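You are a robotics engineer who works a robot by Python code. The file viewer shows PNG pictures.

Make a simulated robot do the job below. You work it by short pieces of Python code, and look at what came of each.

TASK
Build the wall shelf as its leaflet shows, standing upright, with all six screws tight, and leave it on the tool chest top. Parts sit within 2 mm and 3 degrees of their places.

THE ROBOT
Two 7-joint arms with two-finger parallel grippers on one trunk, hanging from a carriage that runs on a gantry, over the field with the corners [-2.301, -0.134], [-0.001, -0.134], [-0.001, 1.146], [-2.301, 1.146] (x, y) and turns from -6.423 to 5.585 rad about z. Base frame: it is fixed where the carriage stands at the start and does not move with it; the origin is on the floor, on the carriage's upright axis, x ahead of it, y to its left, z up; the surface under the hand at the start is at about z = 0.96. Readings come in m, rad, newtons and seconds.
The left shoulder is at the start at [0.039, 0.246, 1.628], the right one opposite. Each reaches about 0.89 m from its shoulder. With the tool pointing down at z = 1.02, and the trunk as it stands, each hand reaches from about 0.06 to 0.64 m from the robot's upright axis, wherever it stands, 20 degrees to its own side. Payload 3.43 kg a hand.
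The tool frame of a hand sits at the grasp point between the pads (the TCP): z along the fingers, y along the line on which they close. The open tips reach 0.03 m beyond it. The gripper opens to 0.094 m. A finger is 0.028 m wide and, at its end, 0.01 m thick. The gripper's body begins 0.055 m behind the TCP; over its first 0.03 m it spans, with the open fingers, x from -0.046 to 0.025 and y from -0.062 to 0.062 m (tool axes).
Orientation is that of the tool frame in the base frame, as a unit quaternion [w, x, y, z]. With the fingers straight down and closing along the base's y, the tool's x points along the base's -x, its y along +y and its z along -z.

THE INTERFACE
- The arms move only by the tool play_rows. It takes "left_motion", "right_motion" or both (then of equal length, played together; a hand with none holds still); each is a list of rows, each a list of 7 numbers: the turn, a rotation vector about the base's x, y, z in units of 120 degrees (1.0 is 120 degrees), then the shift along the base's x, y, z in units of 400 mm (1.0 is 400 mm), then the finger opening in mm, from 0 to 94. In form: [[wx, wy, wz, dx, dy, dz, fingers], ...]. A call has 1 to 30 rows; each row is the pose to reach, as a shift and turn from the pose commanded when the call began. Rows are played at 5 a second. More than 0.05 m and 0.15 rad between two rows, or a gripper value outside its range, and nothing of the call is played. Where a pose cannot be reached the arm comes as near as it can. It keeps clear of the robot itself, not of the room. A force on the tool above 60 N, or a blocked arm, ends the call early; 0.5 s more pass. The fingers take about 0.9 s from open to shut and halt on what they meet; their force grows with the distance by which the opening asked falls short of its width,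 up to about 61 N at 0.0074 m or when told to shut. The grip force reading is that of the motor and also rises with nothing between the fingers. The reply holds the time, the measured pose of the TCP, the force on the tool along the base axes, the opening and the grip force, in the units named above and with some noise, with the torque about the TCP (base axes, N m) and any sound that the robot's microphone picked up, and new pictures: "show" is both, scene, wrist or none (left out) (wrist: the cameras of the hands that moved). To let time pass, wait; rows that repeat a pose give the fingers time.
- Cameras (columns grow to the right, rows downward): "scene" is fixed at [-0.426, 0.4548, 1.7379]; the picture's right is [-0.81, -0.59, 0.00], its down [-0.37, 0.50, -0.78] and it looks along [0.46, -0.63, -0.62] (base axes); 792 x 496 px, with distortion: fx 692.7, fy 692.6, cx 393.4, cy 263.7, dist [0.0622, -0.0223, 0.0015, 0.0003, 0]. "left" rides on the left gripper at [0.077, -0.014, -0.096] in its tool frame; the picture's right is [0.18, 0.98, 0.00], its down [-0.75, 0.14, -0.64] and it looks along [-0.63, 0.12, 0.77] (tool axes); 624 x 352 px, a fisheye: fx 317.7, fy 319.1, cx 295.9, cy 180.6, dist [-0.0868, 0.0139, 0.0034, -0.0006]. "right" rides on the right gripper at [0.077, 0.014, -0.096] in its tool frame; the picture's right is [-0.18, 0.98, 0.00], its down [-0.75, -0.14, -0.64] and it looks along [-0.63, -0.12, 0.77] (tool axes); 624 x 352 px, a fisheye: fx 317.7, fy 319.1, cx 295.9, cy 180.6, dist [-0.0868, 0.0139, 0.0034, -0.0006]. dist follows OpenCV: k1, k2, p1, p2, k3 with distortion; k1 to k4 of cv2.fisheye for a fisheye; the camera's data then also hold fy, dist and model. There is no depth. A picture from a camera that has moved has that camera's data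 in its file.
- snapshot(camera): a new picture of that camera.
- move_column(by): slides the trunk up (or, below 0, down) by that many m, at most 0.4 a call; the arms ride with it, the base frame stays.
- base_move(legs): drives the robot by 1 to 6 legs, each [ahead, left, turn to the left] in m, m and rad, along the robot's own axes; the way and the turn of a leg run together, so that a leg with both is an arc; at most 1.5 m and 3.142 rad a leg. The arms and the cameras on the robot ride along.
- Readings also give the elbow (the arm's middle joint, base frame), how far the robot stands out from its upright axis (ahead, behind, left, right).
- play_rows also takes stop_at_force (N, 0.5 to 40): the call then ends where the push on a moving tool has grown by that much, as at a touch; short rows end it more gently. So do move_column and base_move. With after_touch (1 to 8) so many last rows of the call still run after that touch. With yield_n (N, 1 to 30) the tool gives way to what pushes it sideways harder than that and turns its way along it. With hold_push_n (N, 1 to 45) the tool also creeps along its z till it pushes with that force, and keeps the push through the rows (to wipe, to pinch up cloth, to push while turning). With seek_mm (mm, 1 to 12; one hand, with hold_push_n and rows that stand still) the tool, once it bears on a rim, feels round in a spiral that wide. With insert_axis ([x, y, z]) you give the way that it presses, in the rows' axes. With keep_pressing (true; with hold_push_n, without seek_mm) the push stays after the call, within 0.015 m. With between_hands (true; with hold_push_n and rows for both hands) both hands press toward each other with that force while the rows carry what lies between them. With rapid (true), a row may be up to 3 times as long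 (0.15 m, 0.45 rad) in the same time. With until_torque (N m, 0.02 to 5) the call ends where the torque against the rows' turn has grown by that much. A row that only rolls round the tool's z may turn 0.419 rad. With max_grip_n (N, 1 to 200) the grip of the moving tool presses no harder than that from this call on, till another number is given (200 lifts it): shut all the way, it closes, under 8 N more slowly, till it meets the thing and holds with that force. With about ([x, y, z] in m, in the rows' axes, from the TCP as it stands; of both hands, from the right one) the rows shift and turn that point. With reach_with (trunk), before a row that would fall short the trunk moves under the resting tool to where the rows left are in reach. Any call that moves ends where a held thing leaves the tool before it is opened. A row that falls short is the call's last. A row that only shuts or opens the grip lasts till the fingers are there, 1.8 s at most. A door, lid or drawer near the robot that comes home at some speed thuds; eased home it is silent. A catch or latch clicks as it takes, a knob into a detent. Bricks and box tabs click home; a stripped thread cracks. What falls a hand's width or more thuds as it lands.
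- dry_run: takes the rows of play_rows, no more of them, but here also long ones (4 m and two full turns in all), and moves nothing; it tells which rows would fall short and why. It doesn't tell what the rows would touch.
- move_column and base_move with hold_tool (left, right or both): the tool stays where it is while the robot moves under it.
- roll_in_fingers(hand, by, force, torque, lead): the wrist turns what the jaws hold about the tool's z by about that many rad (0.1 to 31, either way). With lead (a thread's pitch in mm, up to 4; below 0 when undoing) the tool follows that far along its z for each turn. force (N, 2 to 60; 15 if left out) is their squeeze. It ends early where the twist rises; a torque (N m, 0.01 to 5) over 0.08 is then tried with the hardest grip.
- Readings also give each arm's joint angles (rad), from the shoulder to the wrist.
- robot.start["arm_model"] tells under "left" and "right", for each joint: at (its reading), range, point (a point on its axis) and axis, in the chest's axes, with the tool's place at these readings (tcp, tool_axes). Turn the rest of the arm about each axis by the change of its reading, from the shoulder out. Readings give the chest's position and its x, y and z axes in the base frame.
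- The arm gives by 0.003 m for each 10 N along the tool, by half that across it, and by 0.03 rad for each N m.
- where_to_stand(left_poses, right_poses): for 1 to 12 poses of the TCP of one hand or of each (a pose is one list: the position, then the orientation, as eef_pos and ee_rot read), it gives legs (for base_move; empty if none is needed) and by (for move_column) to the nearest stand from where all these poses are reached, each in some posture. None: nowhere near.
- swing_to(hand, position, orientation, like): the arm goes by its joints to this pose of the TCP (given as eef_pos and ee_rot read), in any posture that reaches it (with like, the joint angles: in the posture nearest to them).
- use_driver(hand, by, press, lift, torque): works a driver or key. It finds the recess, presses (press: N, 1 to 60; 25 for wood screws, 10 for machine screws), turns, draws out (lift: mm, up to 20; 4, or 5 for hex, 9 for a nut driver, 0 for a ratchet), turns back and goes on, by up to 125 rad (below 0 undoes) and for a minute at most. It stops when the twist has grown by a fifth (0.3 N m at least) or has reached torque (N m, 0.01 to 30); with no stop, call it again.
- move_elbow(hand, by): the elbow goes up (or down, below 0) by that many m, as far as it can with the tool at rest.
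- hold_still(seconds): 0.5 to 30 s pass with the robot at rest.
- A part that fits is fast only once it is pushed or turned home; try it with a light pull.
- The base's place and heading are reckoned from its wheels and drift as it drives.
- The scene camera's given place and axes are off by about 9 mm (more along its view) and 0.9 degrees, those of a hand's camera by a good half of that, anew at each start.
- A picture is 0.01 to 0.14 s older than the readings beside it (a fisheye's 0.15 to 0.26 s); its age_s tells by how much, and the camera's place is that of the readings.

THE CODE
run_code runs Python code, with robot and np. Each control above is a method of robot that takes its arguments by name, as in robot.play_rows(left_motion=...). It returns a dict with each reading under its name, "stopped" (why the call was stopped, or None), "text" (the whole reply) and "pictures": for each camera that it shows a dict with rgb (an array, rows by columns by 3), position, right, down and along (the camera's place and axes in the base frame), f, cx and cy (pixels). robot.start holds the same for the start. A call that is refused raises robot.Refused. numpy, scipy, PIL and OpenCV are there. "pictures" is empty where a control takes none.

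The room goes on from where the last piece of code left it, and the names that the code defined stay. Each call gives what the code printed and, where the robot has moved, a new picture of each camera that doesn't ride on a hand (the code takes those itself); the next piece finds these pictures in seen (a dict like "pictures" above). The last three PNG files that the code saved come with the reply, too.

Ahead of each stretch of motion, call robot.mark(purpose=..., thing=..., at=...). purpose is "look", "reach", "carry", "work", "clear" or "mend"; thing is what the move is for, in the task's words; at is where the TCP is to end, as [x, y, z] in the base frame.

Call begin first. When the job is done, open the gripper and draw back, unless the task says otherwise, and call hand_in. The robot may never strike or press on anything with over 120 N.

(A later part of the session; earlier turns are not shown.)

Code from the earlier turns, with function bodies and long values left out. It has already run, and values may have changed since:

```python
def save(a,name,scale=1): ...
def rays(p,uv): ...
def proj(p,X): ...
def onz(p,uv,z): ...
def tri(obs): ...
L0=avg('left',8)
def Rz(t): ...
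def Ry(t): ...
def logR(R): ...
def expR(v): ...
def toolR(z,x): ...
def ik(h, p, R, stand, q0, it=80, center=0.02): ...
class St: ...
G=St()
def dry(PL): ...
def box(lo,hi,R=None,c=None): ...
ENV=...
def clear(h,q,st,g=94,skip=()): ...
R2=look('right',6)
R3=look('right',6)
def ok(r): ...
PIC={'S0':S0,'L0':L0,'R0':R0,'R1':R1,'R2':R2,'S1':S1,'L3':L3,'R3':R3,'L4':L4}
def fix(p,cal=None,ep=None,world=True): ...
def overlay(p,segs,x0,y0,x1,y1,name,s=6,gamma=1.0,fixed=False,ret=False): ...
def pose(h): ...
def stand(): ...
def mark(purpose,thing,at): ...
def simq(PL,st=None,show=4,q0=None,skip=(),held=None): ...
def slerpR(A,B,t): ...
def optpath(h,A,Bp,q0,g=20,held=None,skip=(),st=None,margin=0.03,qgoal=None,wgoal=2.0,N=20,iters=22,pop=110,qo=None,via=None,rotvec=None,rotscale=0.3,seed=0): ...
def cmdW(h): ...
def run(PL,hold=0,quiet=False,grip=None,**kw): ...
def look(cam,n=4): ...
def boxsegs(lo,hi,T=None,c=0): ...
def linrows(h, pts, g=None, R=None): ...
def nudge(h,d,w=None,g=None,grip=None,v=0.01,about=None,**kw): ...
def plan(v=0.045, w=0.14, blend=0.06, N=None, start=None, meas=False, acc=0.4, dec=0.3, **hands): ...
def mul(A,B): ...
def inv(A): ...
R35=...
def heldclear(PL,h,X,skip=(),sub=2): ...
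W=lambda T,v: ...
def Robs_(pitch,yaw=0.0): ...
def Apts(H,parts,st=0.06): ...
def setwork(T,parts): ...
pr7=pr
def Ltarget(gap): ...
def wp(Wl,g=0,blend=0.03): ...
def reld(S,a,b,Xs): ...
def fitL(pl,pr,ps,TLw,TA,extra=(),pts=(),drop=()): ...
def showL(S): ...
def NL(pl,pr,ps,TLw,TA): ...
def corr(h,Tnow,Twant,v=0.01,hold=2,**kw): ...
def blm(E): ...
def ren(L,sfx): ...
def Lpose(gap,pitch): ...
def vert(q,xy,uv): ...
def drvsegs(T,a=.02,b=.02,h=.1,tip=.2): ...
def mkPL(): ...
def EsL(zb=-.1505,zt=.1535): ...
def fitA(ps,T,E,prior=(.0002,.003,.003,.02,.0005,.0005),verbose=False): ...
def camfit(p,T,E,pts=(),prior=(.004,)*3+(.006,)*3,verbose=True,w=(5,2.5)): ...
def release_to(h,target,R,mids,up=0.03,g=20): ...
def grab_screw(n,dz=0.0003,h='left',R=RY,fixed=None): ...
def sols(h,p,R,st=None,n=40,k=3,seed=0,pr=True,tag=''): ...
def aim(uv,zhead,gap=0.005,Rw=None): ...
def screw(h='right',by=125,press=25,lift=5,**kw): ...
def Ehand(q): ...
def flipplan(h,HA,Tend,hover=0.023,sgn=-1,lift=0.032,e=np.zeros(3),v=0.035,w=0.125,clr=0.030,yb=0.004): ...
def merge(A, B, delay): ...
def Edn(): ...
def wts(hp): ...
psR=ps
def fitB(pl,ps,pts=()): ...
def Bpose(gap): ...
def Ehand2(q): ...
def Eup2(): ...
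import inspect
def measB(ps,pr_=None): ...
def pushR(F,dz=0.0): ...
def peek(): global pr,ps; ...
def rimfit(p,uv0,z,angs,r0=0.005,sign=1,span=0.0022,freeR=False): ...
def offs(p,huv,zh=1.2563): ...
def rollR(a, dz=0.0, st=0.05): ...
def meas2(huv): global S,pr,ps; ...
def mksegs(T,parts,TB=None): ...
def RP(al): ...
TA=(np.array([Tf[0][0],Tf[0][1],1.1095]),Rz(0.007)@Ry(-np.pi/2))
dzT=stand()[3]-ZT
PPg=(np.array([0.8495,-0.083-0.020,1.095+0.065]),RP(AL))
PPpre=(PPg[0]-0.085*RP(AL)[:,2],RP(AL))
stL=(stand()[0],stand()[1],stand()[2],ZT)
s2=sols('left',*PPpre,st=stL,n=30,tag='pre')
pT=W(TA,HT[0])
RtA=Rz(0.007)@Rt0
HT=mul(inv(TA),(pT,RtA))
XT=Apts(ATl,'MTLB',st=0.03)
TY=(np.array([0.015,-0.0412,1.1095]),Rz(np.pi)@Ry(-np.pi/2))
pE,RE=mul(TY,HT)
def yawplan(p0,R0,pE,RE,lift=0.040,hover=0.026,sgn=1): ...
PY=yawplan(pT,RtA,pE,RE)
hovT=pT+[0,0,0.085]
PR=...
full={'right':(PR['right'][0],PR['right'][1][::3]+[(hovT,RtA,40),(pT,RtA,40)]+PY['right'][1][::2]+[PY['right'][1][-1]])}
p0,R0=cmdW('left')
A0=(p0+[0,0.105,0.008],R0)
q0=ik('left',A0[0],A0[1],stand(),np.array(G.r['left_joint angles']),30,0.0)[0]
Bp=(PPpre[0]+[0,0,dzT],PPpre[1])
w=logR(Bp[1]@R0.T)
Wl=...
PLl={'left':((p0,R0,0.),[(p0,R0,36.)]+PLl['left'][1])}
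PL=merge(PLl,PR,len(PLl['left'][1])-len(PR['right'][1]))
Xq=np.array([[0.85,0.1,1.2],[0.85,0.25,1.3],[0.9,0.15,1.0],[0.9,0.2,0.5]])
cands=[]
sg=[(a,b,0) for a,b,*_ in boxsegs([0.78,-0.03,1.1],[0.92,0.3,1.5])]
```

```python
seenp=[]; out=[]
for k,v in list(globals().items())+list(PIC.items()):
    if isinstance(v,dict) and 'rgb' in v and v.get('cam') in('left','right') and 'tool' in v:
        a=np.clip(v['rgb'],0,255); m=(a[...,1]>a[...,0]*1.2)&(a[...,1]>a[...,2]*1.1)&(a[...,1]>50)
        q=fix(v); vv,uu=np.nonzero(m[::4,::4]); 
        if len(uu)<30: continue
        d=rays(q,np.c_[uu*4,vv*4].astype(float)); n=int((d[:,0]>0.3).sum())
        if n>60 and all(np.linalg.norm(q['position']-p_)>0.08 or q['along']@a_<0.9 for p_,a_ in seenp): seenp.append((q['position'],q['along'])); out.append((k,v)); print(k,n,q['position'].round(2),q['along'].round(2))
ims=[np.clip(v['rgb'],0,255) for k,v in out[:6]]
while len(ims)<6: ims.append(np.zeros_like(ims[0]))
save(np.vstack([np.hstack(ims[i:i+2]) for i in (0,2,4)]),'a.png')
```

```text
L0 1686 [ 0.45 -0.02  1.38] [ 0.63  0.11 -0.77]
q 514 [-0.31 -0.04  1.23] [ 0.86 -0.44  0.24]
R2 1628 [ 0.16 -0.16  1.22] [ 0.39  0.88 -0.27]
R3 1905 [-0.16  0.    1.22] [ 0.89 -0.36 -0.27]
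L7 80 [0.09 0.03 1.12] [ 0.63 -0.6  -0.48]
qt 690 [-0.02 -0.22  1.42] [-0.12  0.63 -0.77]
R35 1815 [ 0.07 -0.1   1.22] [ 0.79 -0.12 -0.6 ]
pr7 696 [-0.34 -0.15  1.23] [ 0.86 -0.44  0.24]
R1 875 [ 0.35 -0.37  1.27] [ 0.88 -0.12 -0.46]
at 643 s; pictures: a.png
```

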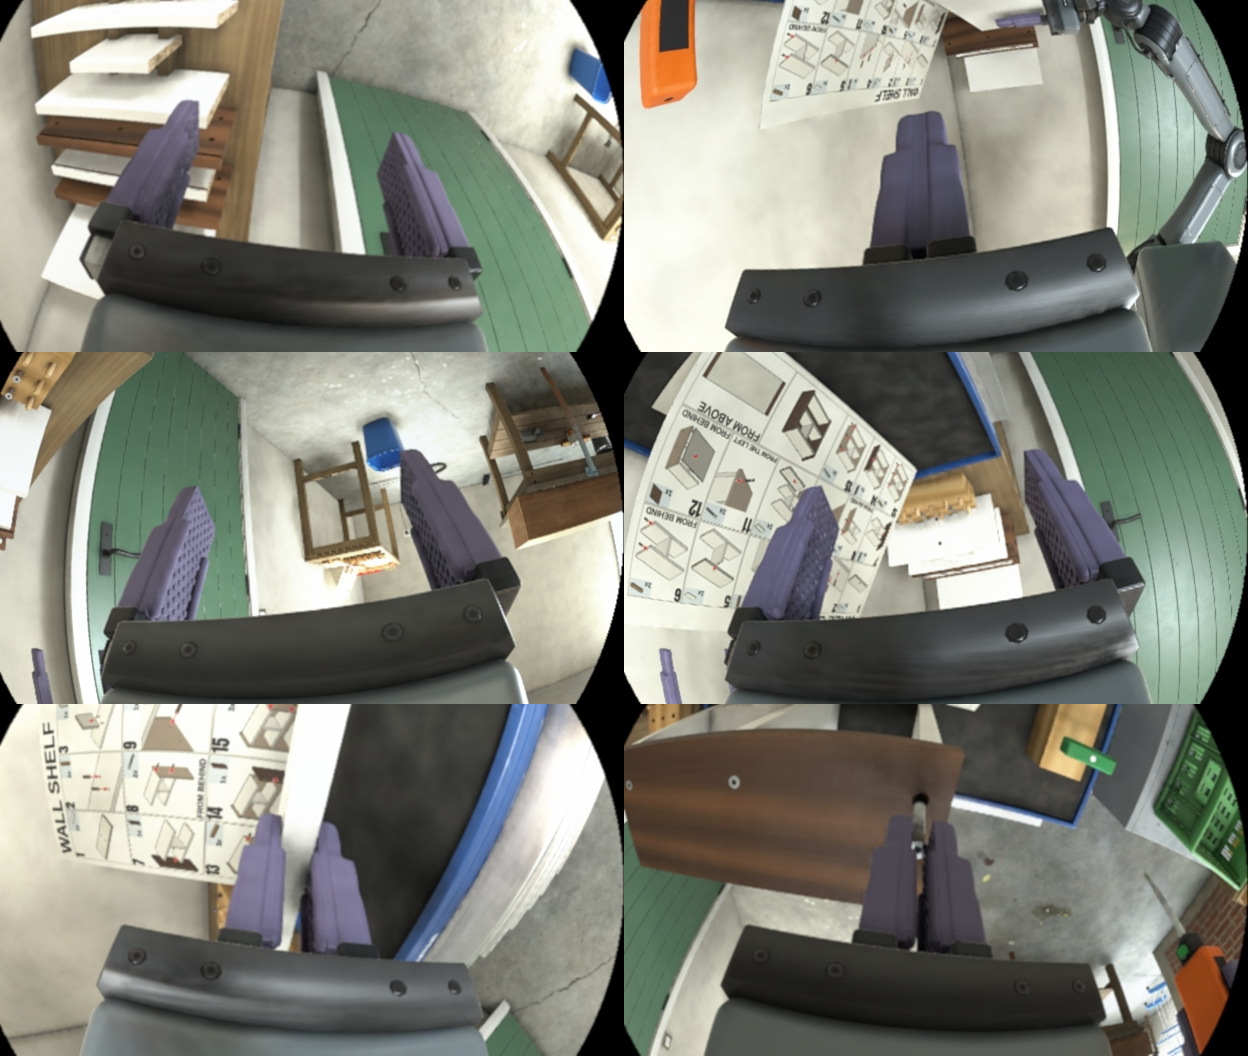

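```python
q0_=fix(L0); print(onz(q0_,[(320,72),(332,77),(470,112),(270,88)],0.0))
print(tri([(fix(R2),(107,552-352)),(fix(R3),(1108-624,521-352))]), tri([(fix(R2),(138,556-352)),(fix(R3),(1140-624,515-352))]))
```

```text
[[ 0.9375  0.177   0.    ]
 [ 0.951   0.2372  0.    ]
 [ 0.9398  1.0415  0.    ]
 [ 1.0607 -0.0379  0.    ]]
(array([0.9025, 0.2622, 1.0151]), [array([-0.2, -2.7]), array([0.8, 2. ])]) (array([0.9542, 0.4135, 1.0027]), [array([0. , 0.4]), array([-0.1, -0.3])])
at 643 s; pictures: none, as the robot has not moved
```

```python
def doorsegs(xf=0.94,xd=0.955,y0=0.177,y1=0.24,xw=0.96):
    return [([xf,y0,0],[xf,y0,2],0),([xf,y1,0],[xf,y1,2],0),([xw,y0,0],[xw,y0,2],2),([xw,-0.5,0],[xw,y0,0],2),([xw,-0.5,0],[xw,-0.5,2],2),([xd,y1,0],[xd,1.04,0],1),([0.95,-0.49,0.962],[0.95,-0.03,0.962],3),([0.35,-0.03,0.962],[0.95,-0.03,0.962],3)]
ims=[overlay(v,doorsegs(),0,0,624,352,'x.png',s=1.4,ret=True) for v in (L0,R2,R35,PIC['R1'],R3,pr7)]
save(np.vstack([np.hstack(ims[i:i+2]) for i in (0,2,4)]),'a.png'); overlay(psR,doorsegs(),0,0,300,496,'b.png',s=2)
```

```text
at 643 s; pictures: a.png, b.png
```

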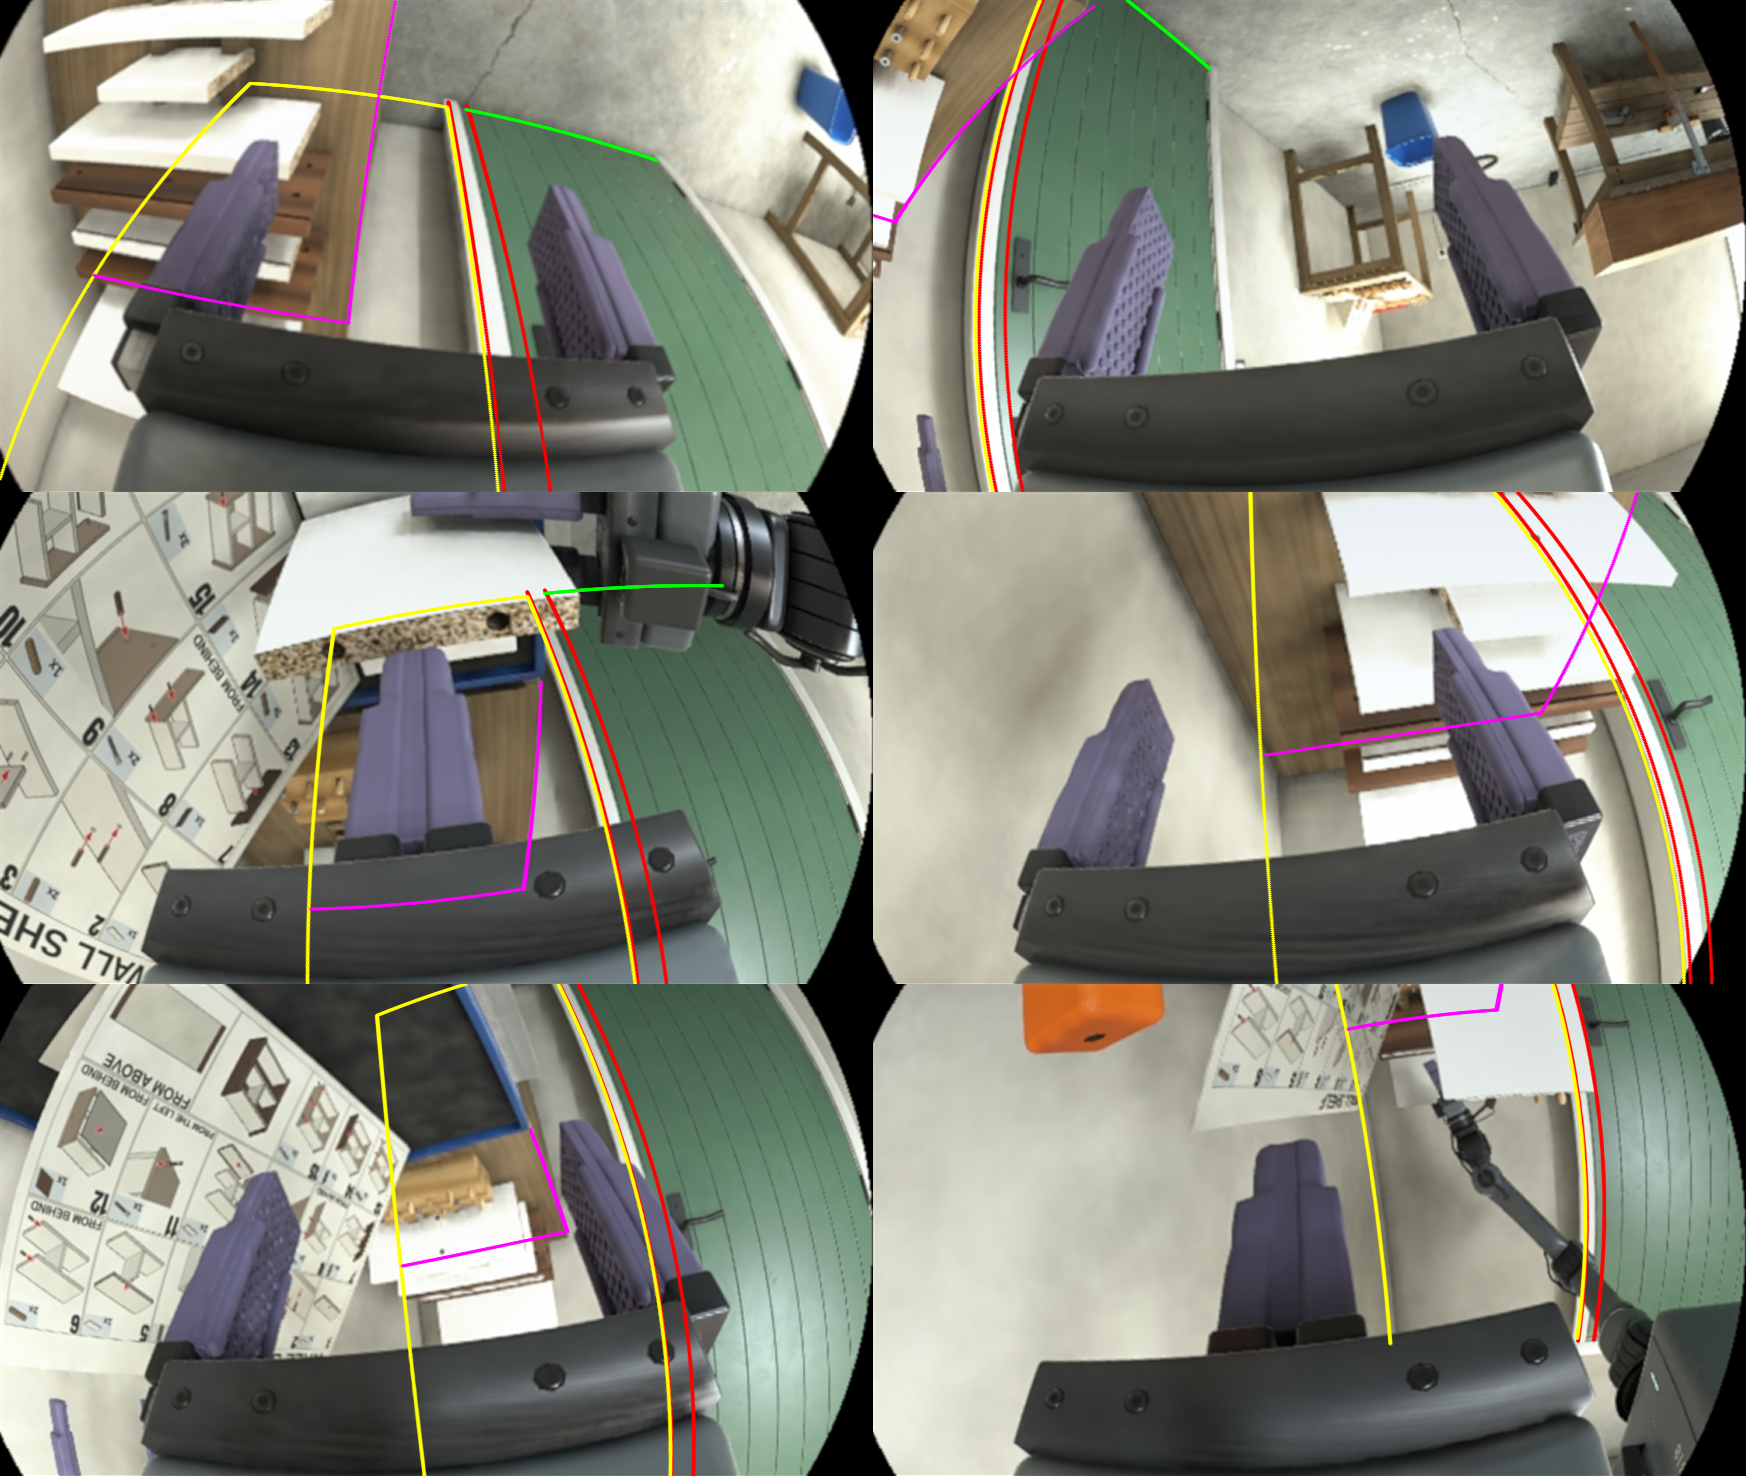

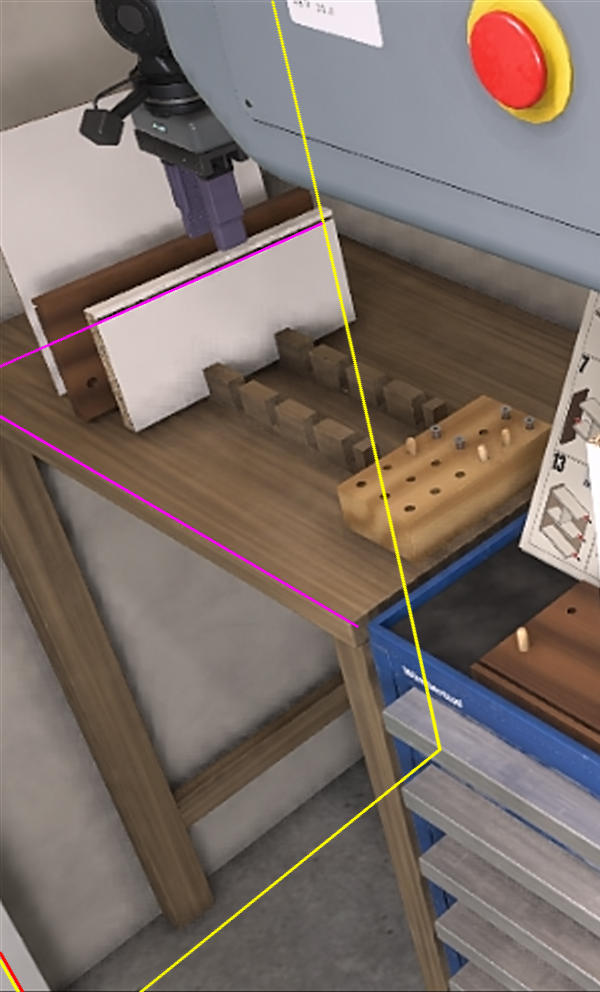

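```python
ENV['door']=box([0.935,0.155,0],[1.2,1.1,2.1]); ENV['xwall']=box([1.04,-0.6,0],[1.3,0.2,2.5]); ENV['dhandle']=box([0.885,0.26,0.94],[0.96,0.43,1.08])
qq=simq({'left':PL['left']},show=4)
for P_,t in ((PPpre,'pre'),(PPg,'grip')):
    q_=ik('left',P_[0],P_[1],stL,qq['left'],40,0.0); print(t,q_[0].round(2),q_[1],[np.round(x,2) for x in q_[3][3:]]); print(clear('left',q_[0],stL,30,('back',))[:2],clear('left',q_[0],stL,30,('back','rack'))[:2])
```

```text
left
  3 [ 0.088 -0.032  1.077] e0.000 mg0.40 [-0.5   0.   -0.56  1.35  0.58  0.7   0.13] el[0.22 0.38 1.32] w_M 0.003 oth0.36 cg0.197 
  7 [0.171 0.031 1.058] e0.000 mg0.63 [-0.52  0.31 -0.61  1.28  0.57  0.94  0.04] el[0.32 0.39 1.33] w_B 0.036 oth0.38 cg0.197 
  11 [0.289 0.036 1.053] e0.000 mg0.75 [-0.4   0.64 -0.7   1.15  0.56  1.12 -0.11] el[0.42 0.34 1.36] w_B 0.068 oth0.38 cg0.196 
  15 [0.429 0.    1.077] e0.000 mg0.79 [-0.15  0.98 -0.92  1.03  0.49  1.22 -0.3 ] el[0.51 0.27 1.42] table 0.068 oth0.38 cg0.194 
  19 [ 0.578 -0.043  1.15 ] e0.000 mg0.80 [ 0.31  1.31 -1.36  0.98  0.33  1.2  -0.55] el[0.56 0.22 1.52] rack 0.090 oth0.38 cg0.192 
  23 [ 0.697 -0.044  1.263] e0.000 mg0.94 [ 0.52  1.62 -1.51  1.13  0.32  1.01 -0.87] el[0.58 0.25 1.62] back 0.082 oth0.38 cg0.190 
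  27 [ 0.794 -0.033  1.365] e0.000 mg0.78 [ 0.58  1.78 -1.59  1.11  0.6   0.82 -1.01] el[0.58 0.28 1.66] door 0.052 oth0.38 cg0.190 
  31 [ 0.85  -0.026  1.424] e0.000 mg0.72 [ 0.65  1.8  -1.65  1.01  0.75  0.7  -1.1 ] el[0.58 0.29 1.66] door 0.026 oth0.38 cg0.189 
pre [ 0.65  1.8  -1.65  1.01  0.75  0.7  -1.1 ] 5.551115123125783e-17 [array([0.58, 0.29, 1.44]), array([0.8 , 0.21, 1.29]), array([0.85, 0.14, 1.28]), array([0.85, 0.1 , 1.26])]
('door', np.float64(0.026127882946561848)) ('door', np.float64(0.026127882946561848))
grip [ 0.58  1.63 -1.41  0.89  0.51  0.71 -1.26] 2.603703785810335e-16 [array([0.58, 0.25, 1.39]), array([0.8 , 0.13, 1.25]), array([0.85, 0.07, 1.24]), array([0.85, 0.02, 1.22])]
('rack', np.float64(0.043961039169905465)) ('door', np.float64(0.061919890009757145))
at 643 s; pictures: none, as the robot has not moved
```

```python
mark('reach','wall shelf',hovT)
r=ok(run(PL,hold=1)); pr=look('right'); pl=look('left'); ps=look('scene')
overlay(pr,mksegs(TA,'MDTLB'),0,0,624,352,'a.png',s=1.8); save(pl['rgb'],'b.png',1.5)
```

```text
t 649.2 stopped: None
  > left joints allow a turn about the tool's z of: [3.491, -4.887]
  > right joints allow a turn about the tool's z of: [3.84, -2.094]
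  > stops so far: 1
  left p [0.4274, 0.0018, 1.076] F [0.6, -0.3, -0.3] T [-0.02, 0.0, 0.0] open 0.0304 gf 0.0 q [-0.176, 0.986, -0.894, 1.047, 0.456, 1.208, -0.335] el [0.5093, 0.2732, 1.4197]
  right p [-0.235, -0.1331, 1.3732] F [0.0, -0.6, 0.6] T [-0.01, -0.01, 0.01] open 0.0398 gf 0.1 q [1.997, 0.904, -2.053, 2.21, -1.306, 0.129, -0.932] el [-0.4861, -0.017, 1.7079]
t 652.9 stopped: None
  > left joints allow a turn about the tool's z of: [2.269, -5.76]
  > right joints allow a turn about the tool's z of: [2.793, -3.491]
  > stops so far: 1
  left p [0.8448, -0.0234, 1.4239] F [-0.4, -0.4, 0.0] T [-0.02, -0.04, -0.02] open 0.0304 gf 0.0 q [0.513, 1.808, -1.595, 1.019, 0.843, 0.649, -1.042] el [0.5765, 0.2833, 1.6663]
  right p [0.0816, -0.1085, 1.2979] F [0.0, 0.5, -1.2] T [-0.02, -0.06, 0.0] open 0.0398 gf 0.0 q [1.717, -0.035, -1.918, 1.703, -1.192, 0.105, 0.204] el [-0.1921, -0.1197, 1.6628]
  pose left [ 0.8448 -0.0262  1.4238] err [-4.7  0.3  0.2 -7.9 -2.8 -2.7]
  pose right [ 0.081  -0.1084  1.298 ] err [-1.7  0.3  3.5  7.1 -8.2  1.9]
at 653 s; pictures: scene, a.png, b.png
```

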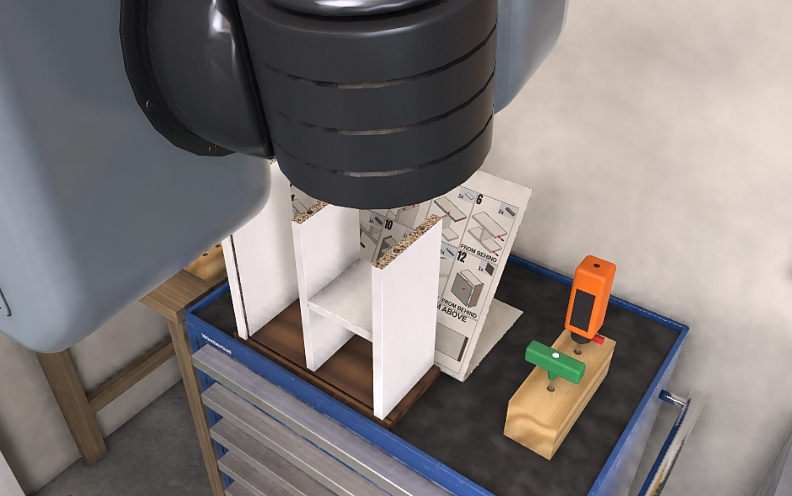

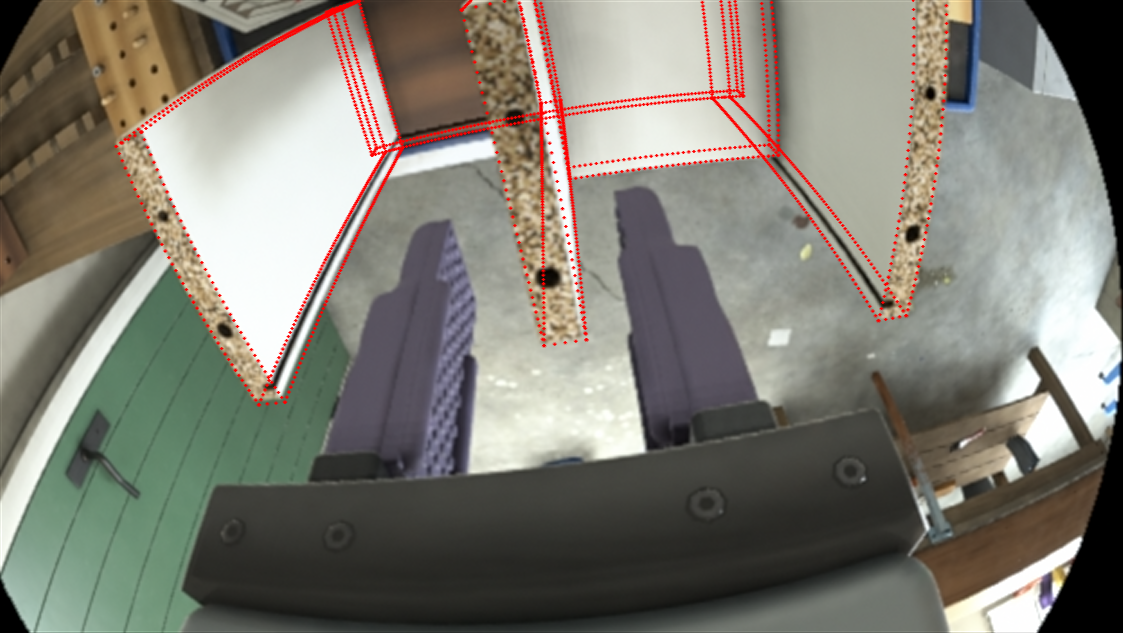

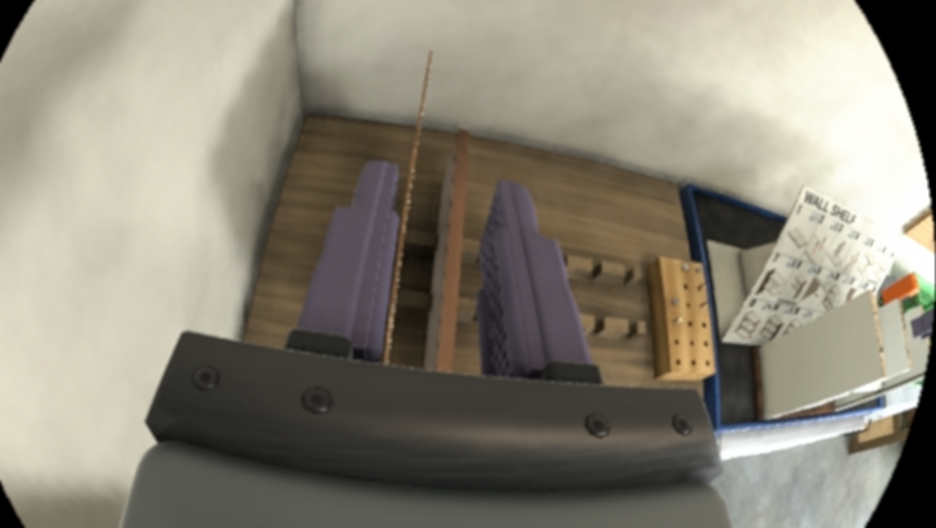

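```python
PIC['R_top']=pr; PIC['L_pan']=pl
Etop=[([.135,.02,-.0075],[.135,.11,-.0075]),([.135,.02,.0075],[.135,.11,.0075]),([.135,.01,-.1375],[.135,.12,-.1375]),([.135,.01,-.1225],[.135,.11,-.1225]),([.135,.02,.1265],[.135,.11,.1265]),([.135,.02,.1415],[.135,.12,.1415]),([-.1,0,-.1225],[.12,0,-.1225]),([.0075,.117,.03],[.0075,.117,.11]),([.0,.13,.1265],[.11,.13,.1265]),([-.05,.13,-.1225],[.11,.13,-.1225])]
Tt,qc=camfit(pr,TA,Etop,w=(4,2)); print(Tt[0],(logR(Tt[1]@RtA.T)*1000).round(1),'want',hovT,'meas',pose('right')[0])
gs=[(W(TA,a),W(TA,b),1) for a,b in [([.135,.12,-.1225],[.135,.12,-.1278]),([.135,.1247,-.1225],[.135,.1247,-.1278]),([.135,.12,-.1278],[.135,.1247,-.1278]),([.135,.12,.1265],[.135,.12,.1318]),([.135,.1247,.1265],[.135,.1247,.1318]),([.135,.12,.1318],[.135,.1247,.1318])]]
a=overlay(qc,mksegs(TA,'MTB')+gs,115,170,185,240,'a.png',s=10,fixed=True,ret=True); b=overlay(qc,mksegs(TA,'MTB')+gs,460,120,530,190,'b.png',s=10,fixed=True,ret=True); save(np.hstack([a,b]),'a.png')
a=overlay(qc,[],115,170,185,240,'a.png',s=10,fixed=True,ret=True); b=overlay(qc,[],460,120,530,190,'b.png',s=10,fixed=True,ret=True); save(np.hstack([a,b]),'b.png')
```

```text
c [-1.12  2.75 -0.4  -4.83 -7.52  8.23]
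A [ 0. -0. -0. -0.  0. -0.]
bloom 0.25 [(11, -0.73, 1.24), (13, 0.36, 0.64), (13, 0.25, 0.8), (14, -0.11, 0.13), (13, 0.21, 0.26), (12, -0.03, 0.97), (14, 0.29, 0.2), (14, 0.65, 0.15), (6, -0.85, 0.37), (14, 0.11, 0.36)]
[ 0.0799 -0.1056  1.2976] [  2.3 -15.7  10.2] want [ 0.0827 -0.1086  1.2945] meas [ 0.081  -0.1084  1.298 ]
at 653 s; pictures: a.png, b.png
```

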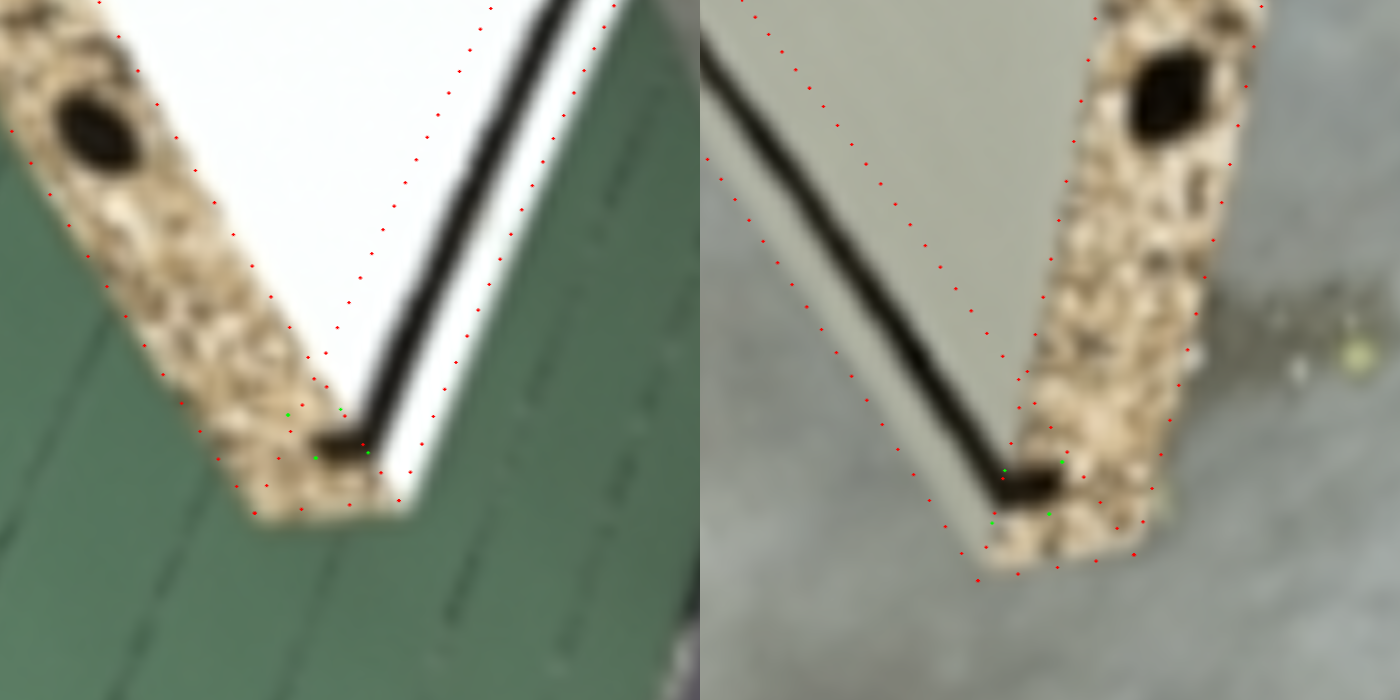

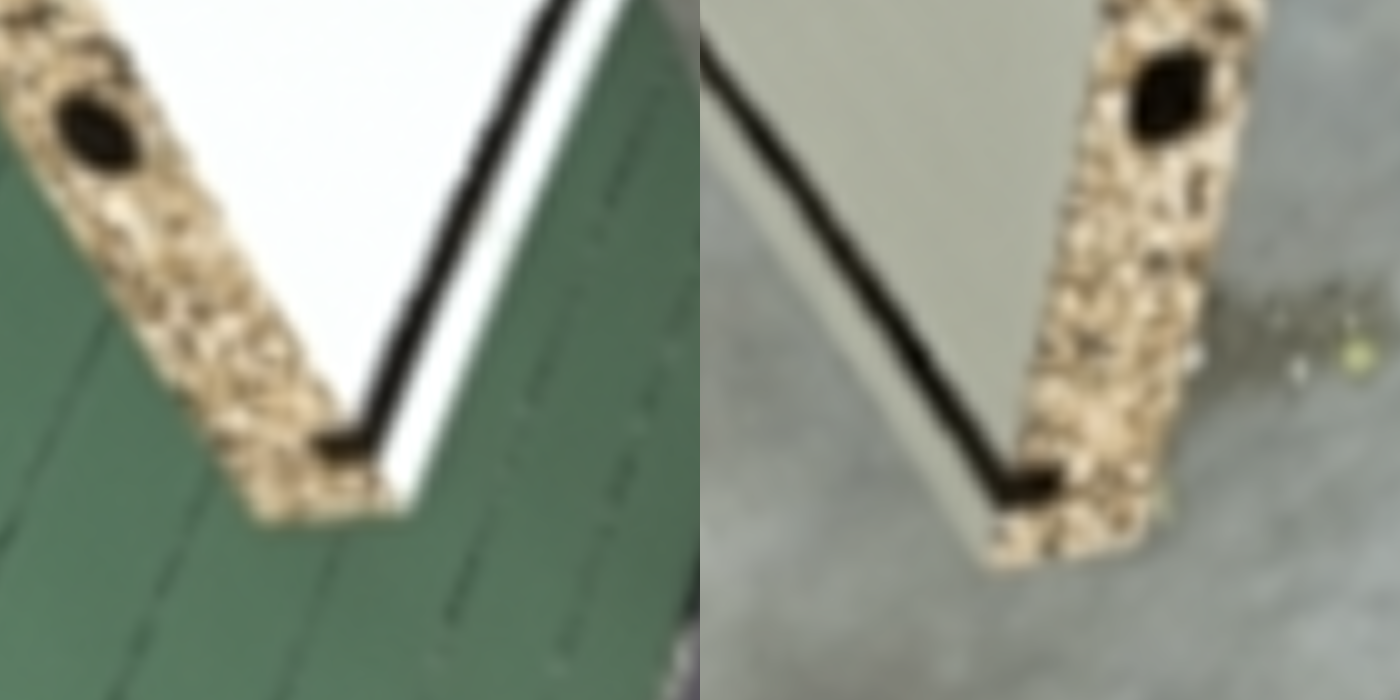

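```python
c0,Rc=cmdW('right'); R1=expR(np.array([-0.005,0.010,-0.004]))@Rc; tg=c0+[0.002,-0.001,1.2095-1.298]
mark('reach','wall shelf',pT)
r=ok(run(plan(v=0.03,right=[(np.array([tg[0],tg[1],c0[2]-0.018]),R1,36,0.01),(tg,R1,34)]),hold=1,quiet=True)); pr=look('right'); print(pose('right')[0],r['right_force'])
overlay(pr,mksegs(TA,'MDTLB'),0,0,624,352,'a.png',s=1.8)
```

```text
[ 0.0837 -0.1109  1.2058] [0.2, 0.1, -0.6]
at 654 s; pictures: scene, a.png
```

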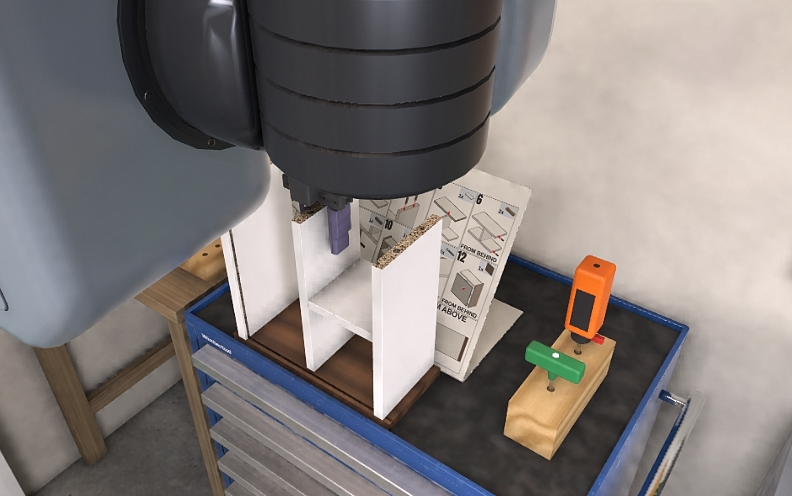

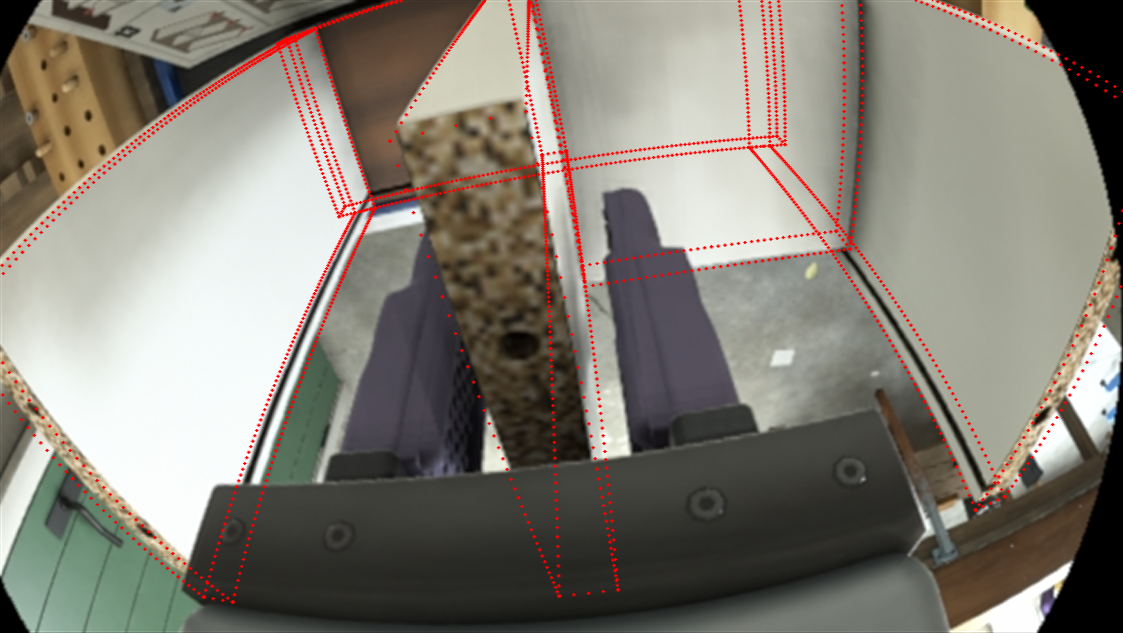

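```python
r=ok(nudge('right',[-0.0005,0,0],grip=0,quiet=True,max_grip_n=200)); print(r['right_opening'],r['right_force'],r['right_ft_torque'])
pm,Rm=pose('right'); c0,Rc=cmdW('right'); print(pm,c0)
HT=mul(inv(TA),(np.array([0.0827,pm[1]+0.0015,pm[2]]),RtA)); ATl=inv(HT); XT=Apts(ATl,'MTLB',st=0.03); G.held['right']=XT; print(HT[0])
pE,RE=mul(TY,HT); RE=Rz(np.pi-0.007)@Rc
for k in list(ENV):
    if k.startswith('w_'): ENV.pop(k)
PY=yawplan(c0,Rc,pE+[0,0,0],RE,lift=0.042,hover=0.028); heldclear(PY,'right',XT); d_=dry(PY)
assert 'every row' in d_['text']
mark('carry','wall shelf',pE)
r=ok(run(PY,hold=1)); ps=look('scene'); pr=look('right'); Tn=mul(pose('right'),ATl); print(Tn[0],(logR(Tn[1]@TY[1].T)*1000).round(1))
overlay(ps,mksegs(Tn,'MDTLB'),230,160,530,490,'a.png',s=3)
```

```text
0.0191 [1.3, -1.0, -0.5] [-0.04, 0.01, -0.1]
[ 0.0834 -0.1109  1.207 ] [ 0.0842 -0.1096  1.206 ]
[0.0975 0.0622 0.    ]
0:chest 3 1:rimF 8 2:leaf 19 3:leaf 23 4:leaf 25 5:leaf 26 6:leaf 26 7:leaf 25 8:leaf 25 9:leaf 25 10:leaf 25 11:leaf 26 12:leaf 27 13:leaf 31 14:rimF 31 15:leaf 30 16:leaf 27 17:leaf 26 18:leaf 25 19:leaf 25 20:leaf 25 21:leaf 25 22:leaf 25 23:leaf 25 24:leaf 25 25:leaf 24 26:leaf 20 27:rimF 18 28:rimF 17
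29 rows; dry: every row is in reach
t 661.9 stopped: None
  > right joints allow a turn about the tool's z of: [6.109, -0.349]
  > stops so far: 1
  right p [0.0159, -0.1047, 1.2361] F [-0.5, 0.1, -15.2] T [0.03, 0.18, -0.01] open 0.0189 gf 61.2 q [1.913, -0.106, -2.379, 1.866, -0.677, 0.108, -2.777] el [-0.1741, -0.1071, 1.717]
  pose right [ 0.0159 -0.1038  1.2355] err [ 0.8 -0.4  0.5 -9.4  4.9 -2.4]
[ 0.0167 -0.0421  1.1377] [-4.5 -5.1 -6.4]
at 662 s; pictures: scene, a.png
```

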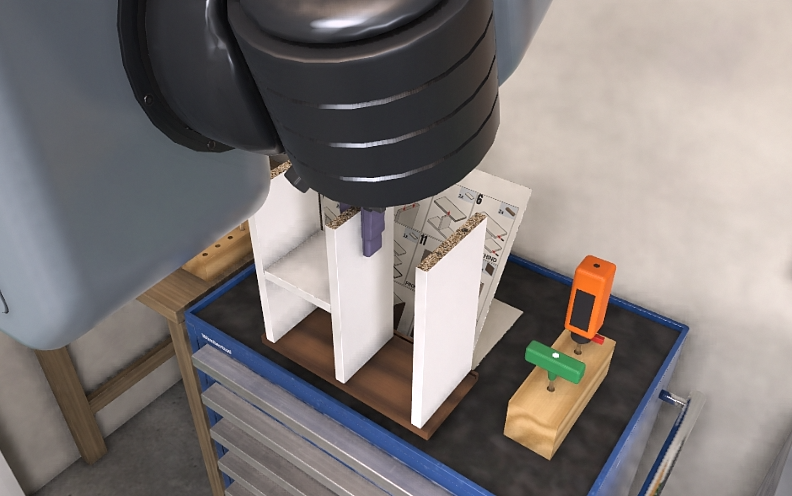

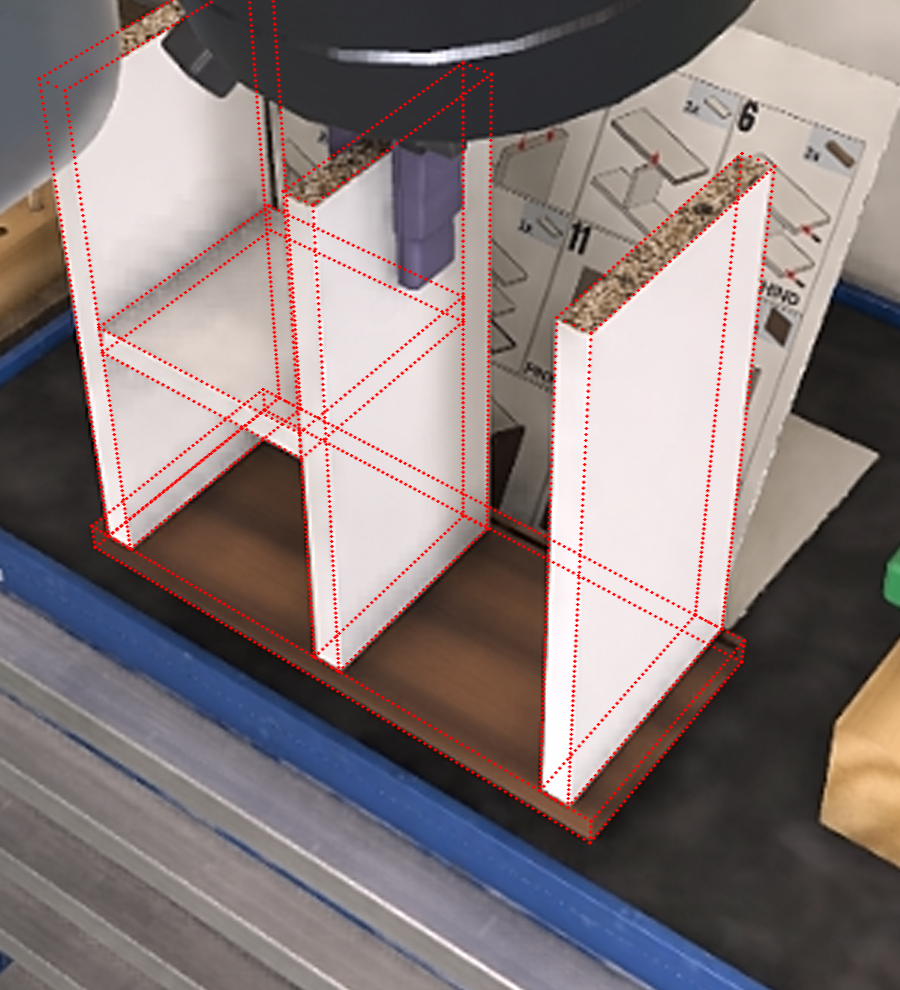

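```python
def Eyw(): return [('s','A',[-.125,0,-.1225],[.0,0,-.1225]),('s','A',[-.135,.01,-.1375],[-.135,.12,-.1375]),('s','A',[.135,.01,-.1375],[.135,.12,-.1375]),('s','A',[-.125,0,.1415],[.06,0,.1415]),('s','A',[-.135,.01,-.0075],[-.135,.11,-.0075]),('s','A',[-.135,.01,.1265],[-.135,.09,.1265]),('s','A',[-.125,.117,-.0075],[-.05,.117,-.0075]),('s','A',[-.13,0,.0075],[-.04,0,.0075]),('s','A',[.135,.005,-.0075],[.135,.04,-.0075],{'n':8})]
Tf=fitA(ps,Tn,Eyw(),prior=(.001,.002,.002,.01,.01,.01),verbose=True); print(Tf[0],(logR(Tf[1]@TY[1].T)*1000).round(1))
for v in [[-.15,0,-.15],[-.15,.13,-.15],[-.15,0,.153],[-.15,.13,.153]]: print(W(Tf,v))
```

```text
s [-0.  0.  0. -0. -0. -0.]
A [ -0.79   0.59   0.34   4.96   1.39 -10.  ]
bloom 0.13 [(14, -0.03, 0.1), (14, 0.01, 0.09), (14, -0.3, 0.16), (14, -0.09, 0.06), (14, 0.11, 0.12), (14, -0.15, 0.11), (14, 0.07, 0.03), (14, 0.11, 0.1), (8, 0.36, 0.13)]
[ 0.0168 -0.043   1.1363] [-14.5  -6.5  -1.4]
[-0.1323 -0.045   0.9853]
[-0.1325 -0.1749  0.9872]
[ 0.1707 -0.0454  0.9873]
[ 0.1705 -0.1754  0.9892]
at 662 s; pictures: none, as the robot has not moved
```

```python
c0,Rc=cmdW('right'); R1=expR(np.array([0.010,0.004,0.001]))@Rc; dxy=np.array([0,0.0012,0])
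mark('carry','wall shelf',pE)
r=ok(run(linrows('right',[(c0+dxy+[0,0,-0.011],0.0055),(c0+dxy+[0,0,-0.023],0.006),(c0+dxy+[0,0,-0.032],0.003)],R=R1),hold=2)); ps=look('scene')
Tf=fitA(ps,TY,Eyw(),verbose=True); print(Tf[0],(logR(Tf[1]@TY[1].T)*1000).round(1))
```

```text
t 664.0 stopped: None
  > left_mean force: [-0.04, -0.13, -0.58]
  > right_mean force: [-2.03, 2.57, -1.13]
  > right joints allow a turn about the tool's z of: [6.109, -0.175]
  > stops so far: 1
  right p [0.0145, -0.1022, 1.2069] F [-1.5, 2.2, -2.2] T [-0.34, -0.04, -0.07] open 0.0189 gf 60.8 q [1.848, -0.134, -2.423, 1.817, -0.649, 0.08, -2.8] el [-0.1659, -0.1091, 1.6982]
  pose right [ 0.0148 -0.1013  1.2074] err [ -0.2   0.9   4.4 -14.5   2.4   5. ]
s [-0. -0.  0.  0.  0. -0.]
A [-0.03 -1.38  0.42  6.15  2.07 -0.13]
bloom -0.11 [(14, -0.12, 0.1), (14, -0.1, 0.03), (14, 0.02, 0.12), (14, -0.27, 0.16), (14, -0.05, 0.05), (14, -0.4, 0.05), (14, 0.44, 0.06), (14, 0.05, 0.06), (8, 0.5, 0.08)]
[ 0.0151 -0.0402  1.1093] [-0.1 -2.1  6.2]
at 664 s; pictures: scene
```

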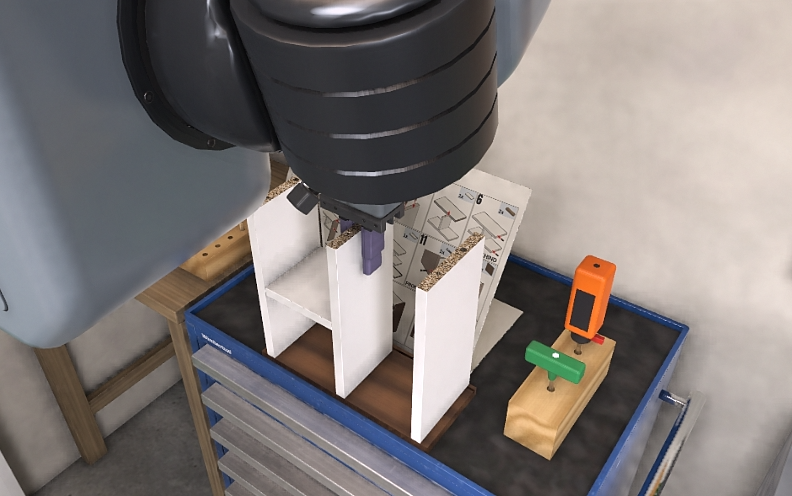

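```python
TA=(np.array([0.0151,-0.0402,1.1095]),Rz(0.005)@TY[1]); setwork(TA,'MDTLB'); G.held['right']=None
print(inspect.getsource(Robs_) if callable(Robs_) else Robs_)
def Rb_(pitch,yaw): 
    z=np.array([np.cos(pitch),0,-np.sin(pitch)]); x=np.array([-np.sin(pitch),0,-np.cos(pitch)]); return Rz(yaw)@toolR(z,x)
sols('right',[-0.19,-0.135,1.31],Rb_(0.75,0),n=30,tag='obs b')
sols('right',[-0.19,-0.11,1.31],Rb_(0.75,-0.3),n=30,tag='obs b yaw')
for ty,t in (([0,0,-1],'cam under'),([0,0,1],'cam over')):
    z=np.array([1.,0,0]); Rh=toolR(z,np.cross(ty,z)); sols('right',[-0.06,-0.065,1.33],Rh,n=30,tag='handover '+t)
    for yw in (0,0.4):
        z=Rz(yw)@np.array([0,-1.,0]); Rp=toolR(z,np.cross(ty,z)); sols('right',[-0.05,-0.065,1.262],Rp,n=30,tag='place %.1f '%yw+t)
for x in ([0,1,0],[0,-1,0]):
    sols('left',[0.03,0.0,1.33],toolR([-1,0,0],x),n=30,tag='L handover %s'%x)
```

```text
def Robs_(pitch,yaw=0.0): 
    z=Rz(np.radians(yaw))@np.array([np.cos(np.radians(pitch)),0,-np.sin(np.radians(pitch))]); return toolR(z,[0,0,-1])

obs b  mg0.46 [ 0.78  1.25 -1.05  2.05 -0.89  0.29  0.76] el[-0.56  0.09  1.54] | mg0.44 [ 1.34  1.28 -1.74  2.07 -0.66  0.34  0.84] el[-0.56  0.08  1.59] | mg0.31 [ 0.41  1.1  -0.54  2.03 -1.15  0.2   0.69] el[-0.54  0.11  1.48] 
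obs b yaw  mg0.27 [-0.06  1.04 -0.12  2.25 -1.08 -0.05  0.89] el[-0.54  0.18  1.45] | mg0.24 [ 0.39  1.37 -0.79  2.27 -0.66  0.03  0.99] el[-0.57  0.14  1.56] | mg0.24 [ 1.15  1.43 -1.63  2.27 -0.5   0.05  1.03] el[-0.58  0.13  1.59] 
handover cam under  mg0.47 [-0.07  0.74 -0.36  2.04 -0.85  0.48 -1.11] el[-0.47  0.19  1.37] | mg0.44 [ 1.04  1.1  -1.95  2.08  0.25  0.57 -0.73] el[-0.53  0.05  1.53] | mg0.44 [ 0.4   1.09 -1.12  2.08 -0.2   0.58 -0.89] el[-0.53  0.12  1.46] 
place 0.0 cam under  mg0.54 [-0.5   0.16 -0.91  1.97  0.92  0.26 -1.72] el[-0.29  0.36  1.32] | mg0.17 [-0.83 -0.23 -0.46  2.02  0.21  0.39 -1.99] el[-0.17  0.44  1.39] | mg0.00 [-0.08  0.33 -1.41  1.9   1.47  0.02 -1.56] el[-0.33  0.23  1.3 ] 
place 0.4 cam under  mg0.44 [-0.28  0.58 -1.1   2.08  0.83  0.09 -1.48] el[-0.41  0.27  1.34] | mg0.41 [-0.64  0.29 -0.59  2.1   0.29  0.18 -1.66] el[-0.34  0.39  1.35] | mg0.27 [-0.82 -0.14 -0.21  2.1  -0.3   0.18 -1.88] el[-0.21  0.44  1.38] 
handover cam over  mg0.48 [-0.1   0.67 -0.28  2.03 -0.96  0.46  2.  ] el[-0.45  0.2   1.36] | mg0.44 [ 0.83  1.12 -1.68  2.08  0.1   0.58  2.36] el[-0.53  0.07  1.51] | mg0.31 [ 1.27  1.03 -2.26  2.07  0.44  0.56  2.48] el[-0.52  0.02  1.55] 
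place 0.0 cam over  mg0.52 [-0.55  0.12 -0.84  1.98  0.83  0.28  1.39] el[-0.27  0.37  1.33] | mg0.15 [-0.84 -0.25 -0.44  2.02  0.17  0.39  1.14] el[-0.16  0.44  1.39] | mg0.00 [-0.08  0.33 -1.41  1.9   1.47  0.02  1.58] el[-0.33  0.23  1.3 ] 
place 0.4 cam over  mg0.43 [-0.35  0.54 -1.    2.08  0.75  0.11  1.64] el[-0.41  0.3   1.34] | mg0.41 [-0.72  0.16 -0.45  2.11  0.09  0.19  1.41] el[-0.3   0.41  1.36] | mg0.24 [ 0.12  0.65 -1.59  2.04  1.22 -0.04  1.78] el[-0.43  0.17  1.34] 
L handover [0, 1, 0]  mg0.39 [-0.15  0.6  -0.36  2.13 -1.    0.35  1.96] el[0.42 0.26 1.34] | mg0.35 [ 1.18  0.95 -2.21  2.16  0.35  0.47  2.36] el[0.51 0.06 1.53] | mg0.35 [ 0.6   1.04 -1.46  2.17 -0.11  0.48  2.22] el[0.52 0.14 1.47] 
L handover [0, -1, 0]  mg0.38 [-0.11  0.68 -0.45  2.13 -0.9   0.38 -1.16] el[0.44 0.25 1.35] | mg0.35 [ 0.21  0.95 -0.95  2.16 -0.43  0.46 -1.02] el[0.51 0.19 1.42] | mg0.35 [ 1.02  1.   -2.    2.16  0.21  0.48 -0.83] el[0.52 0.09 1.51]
at 664 s; pictures: none, as the robot has not moved
```

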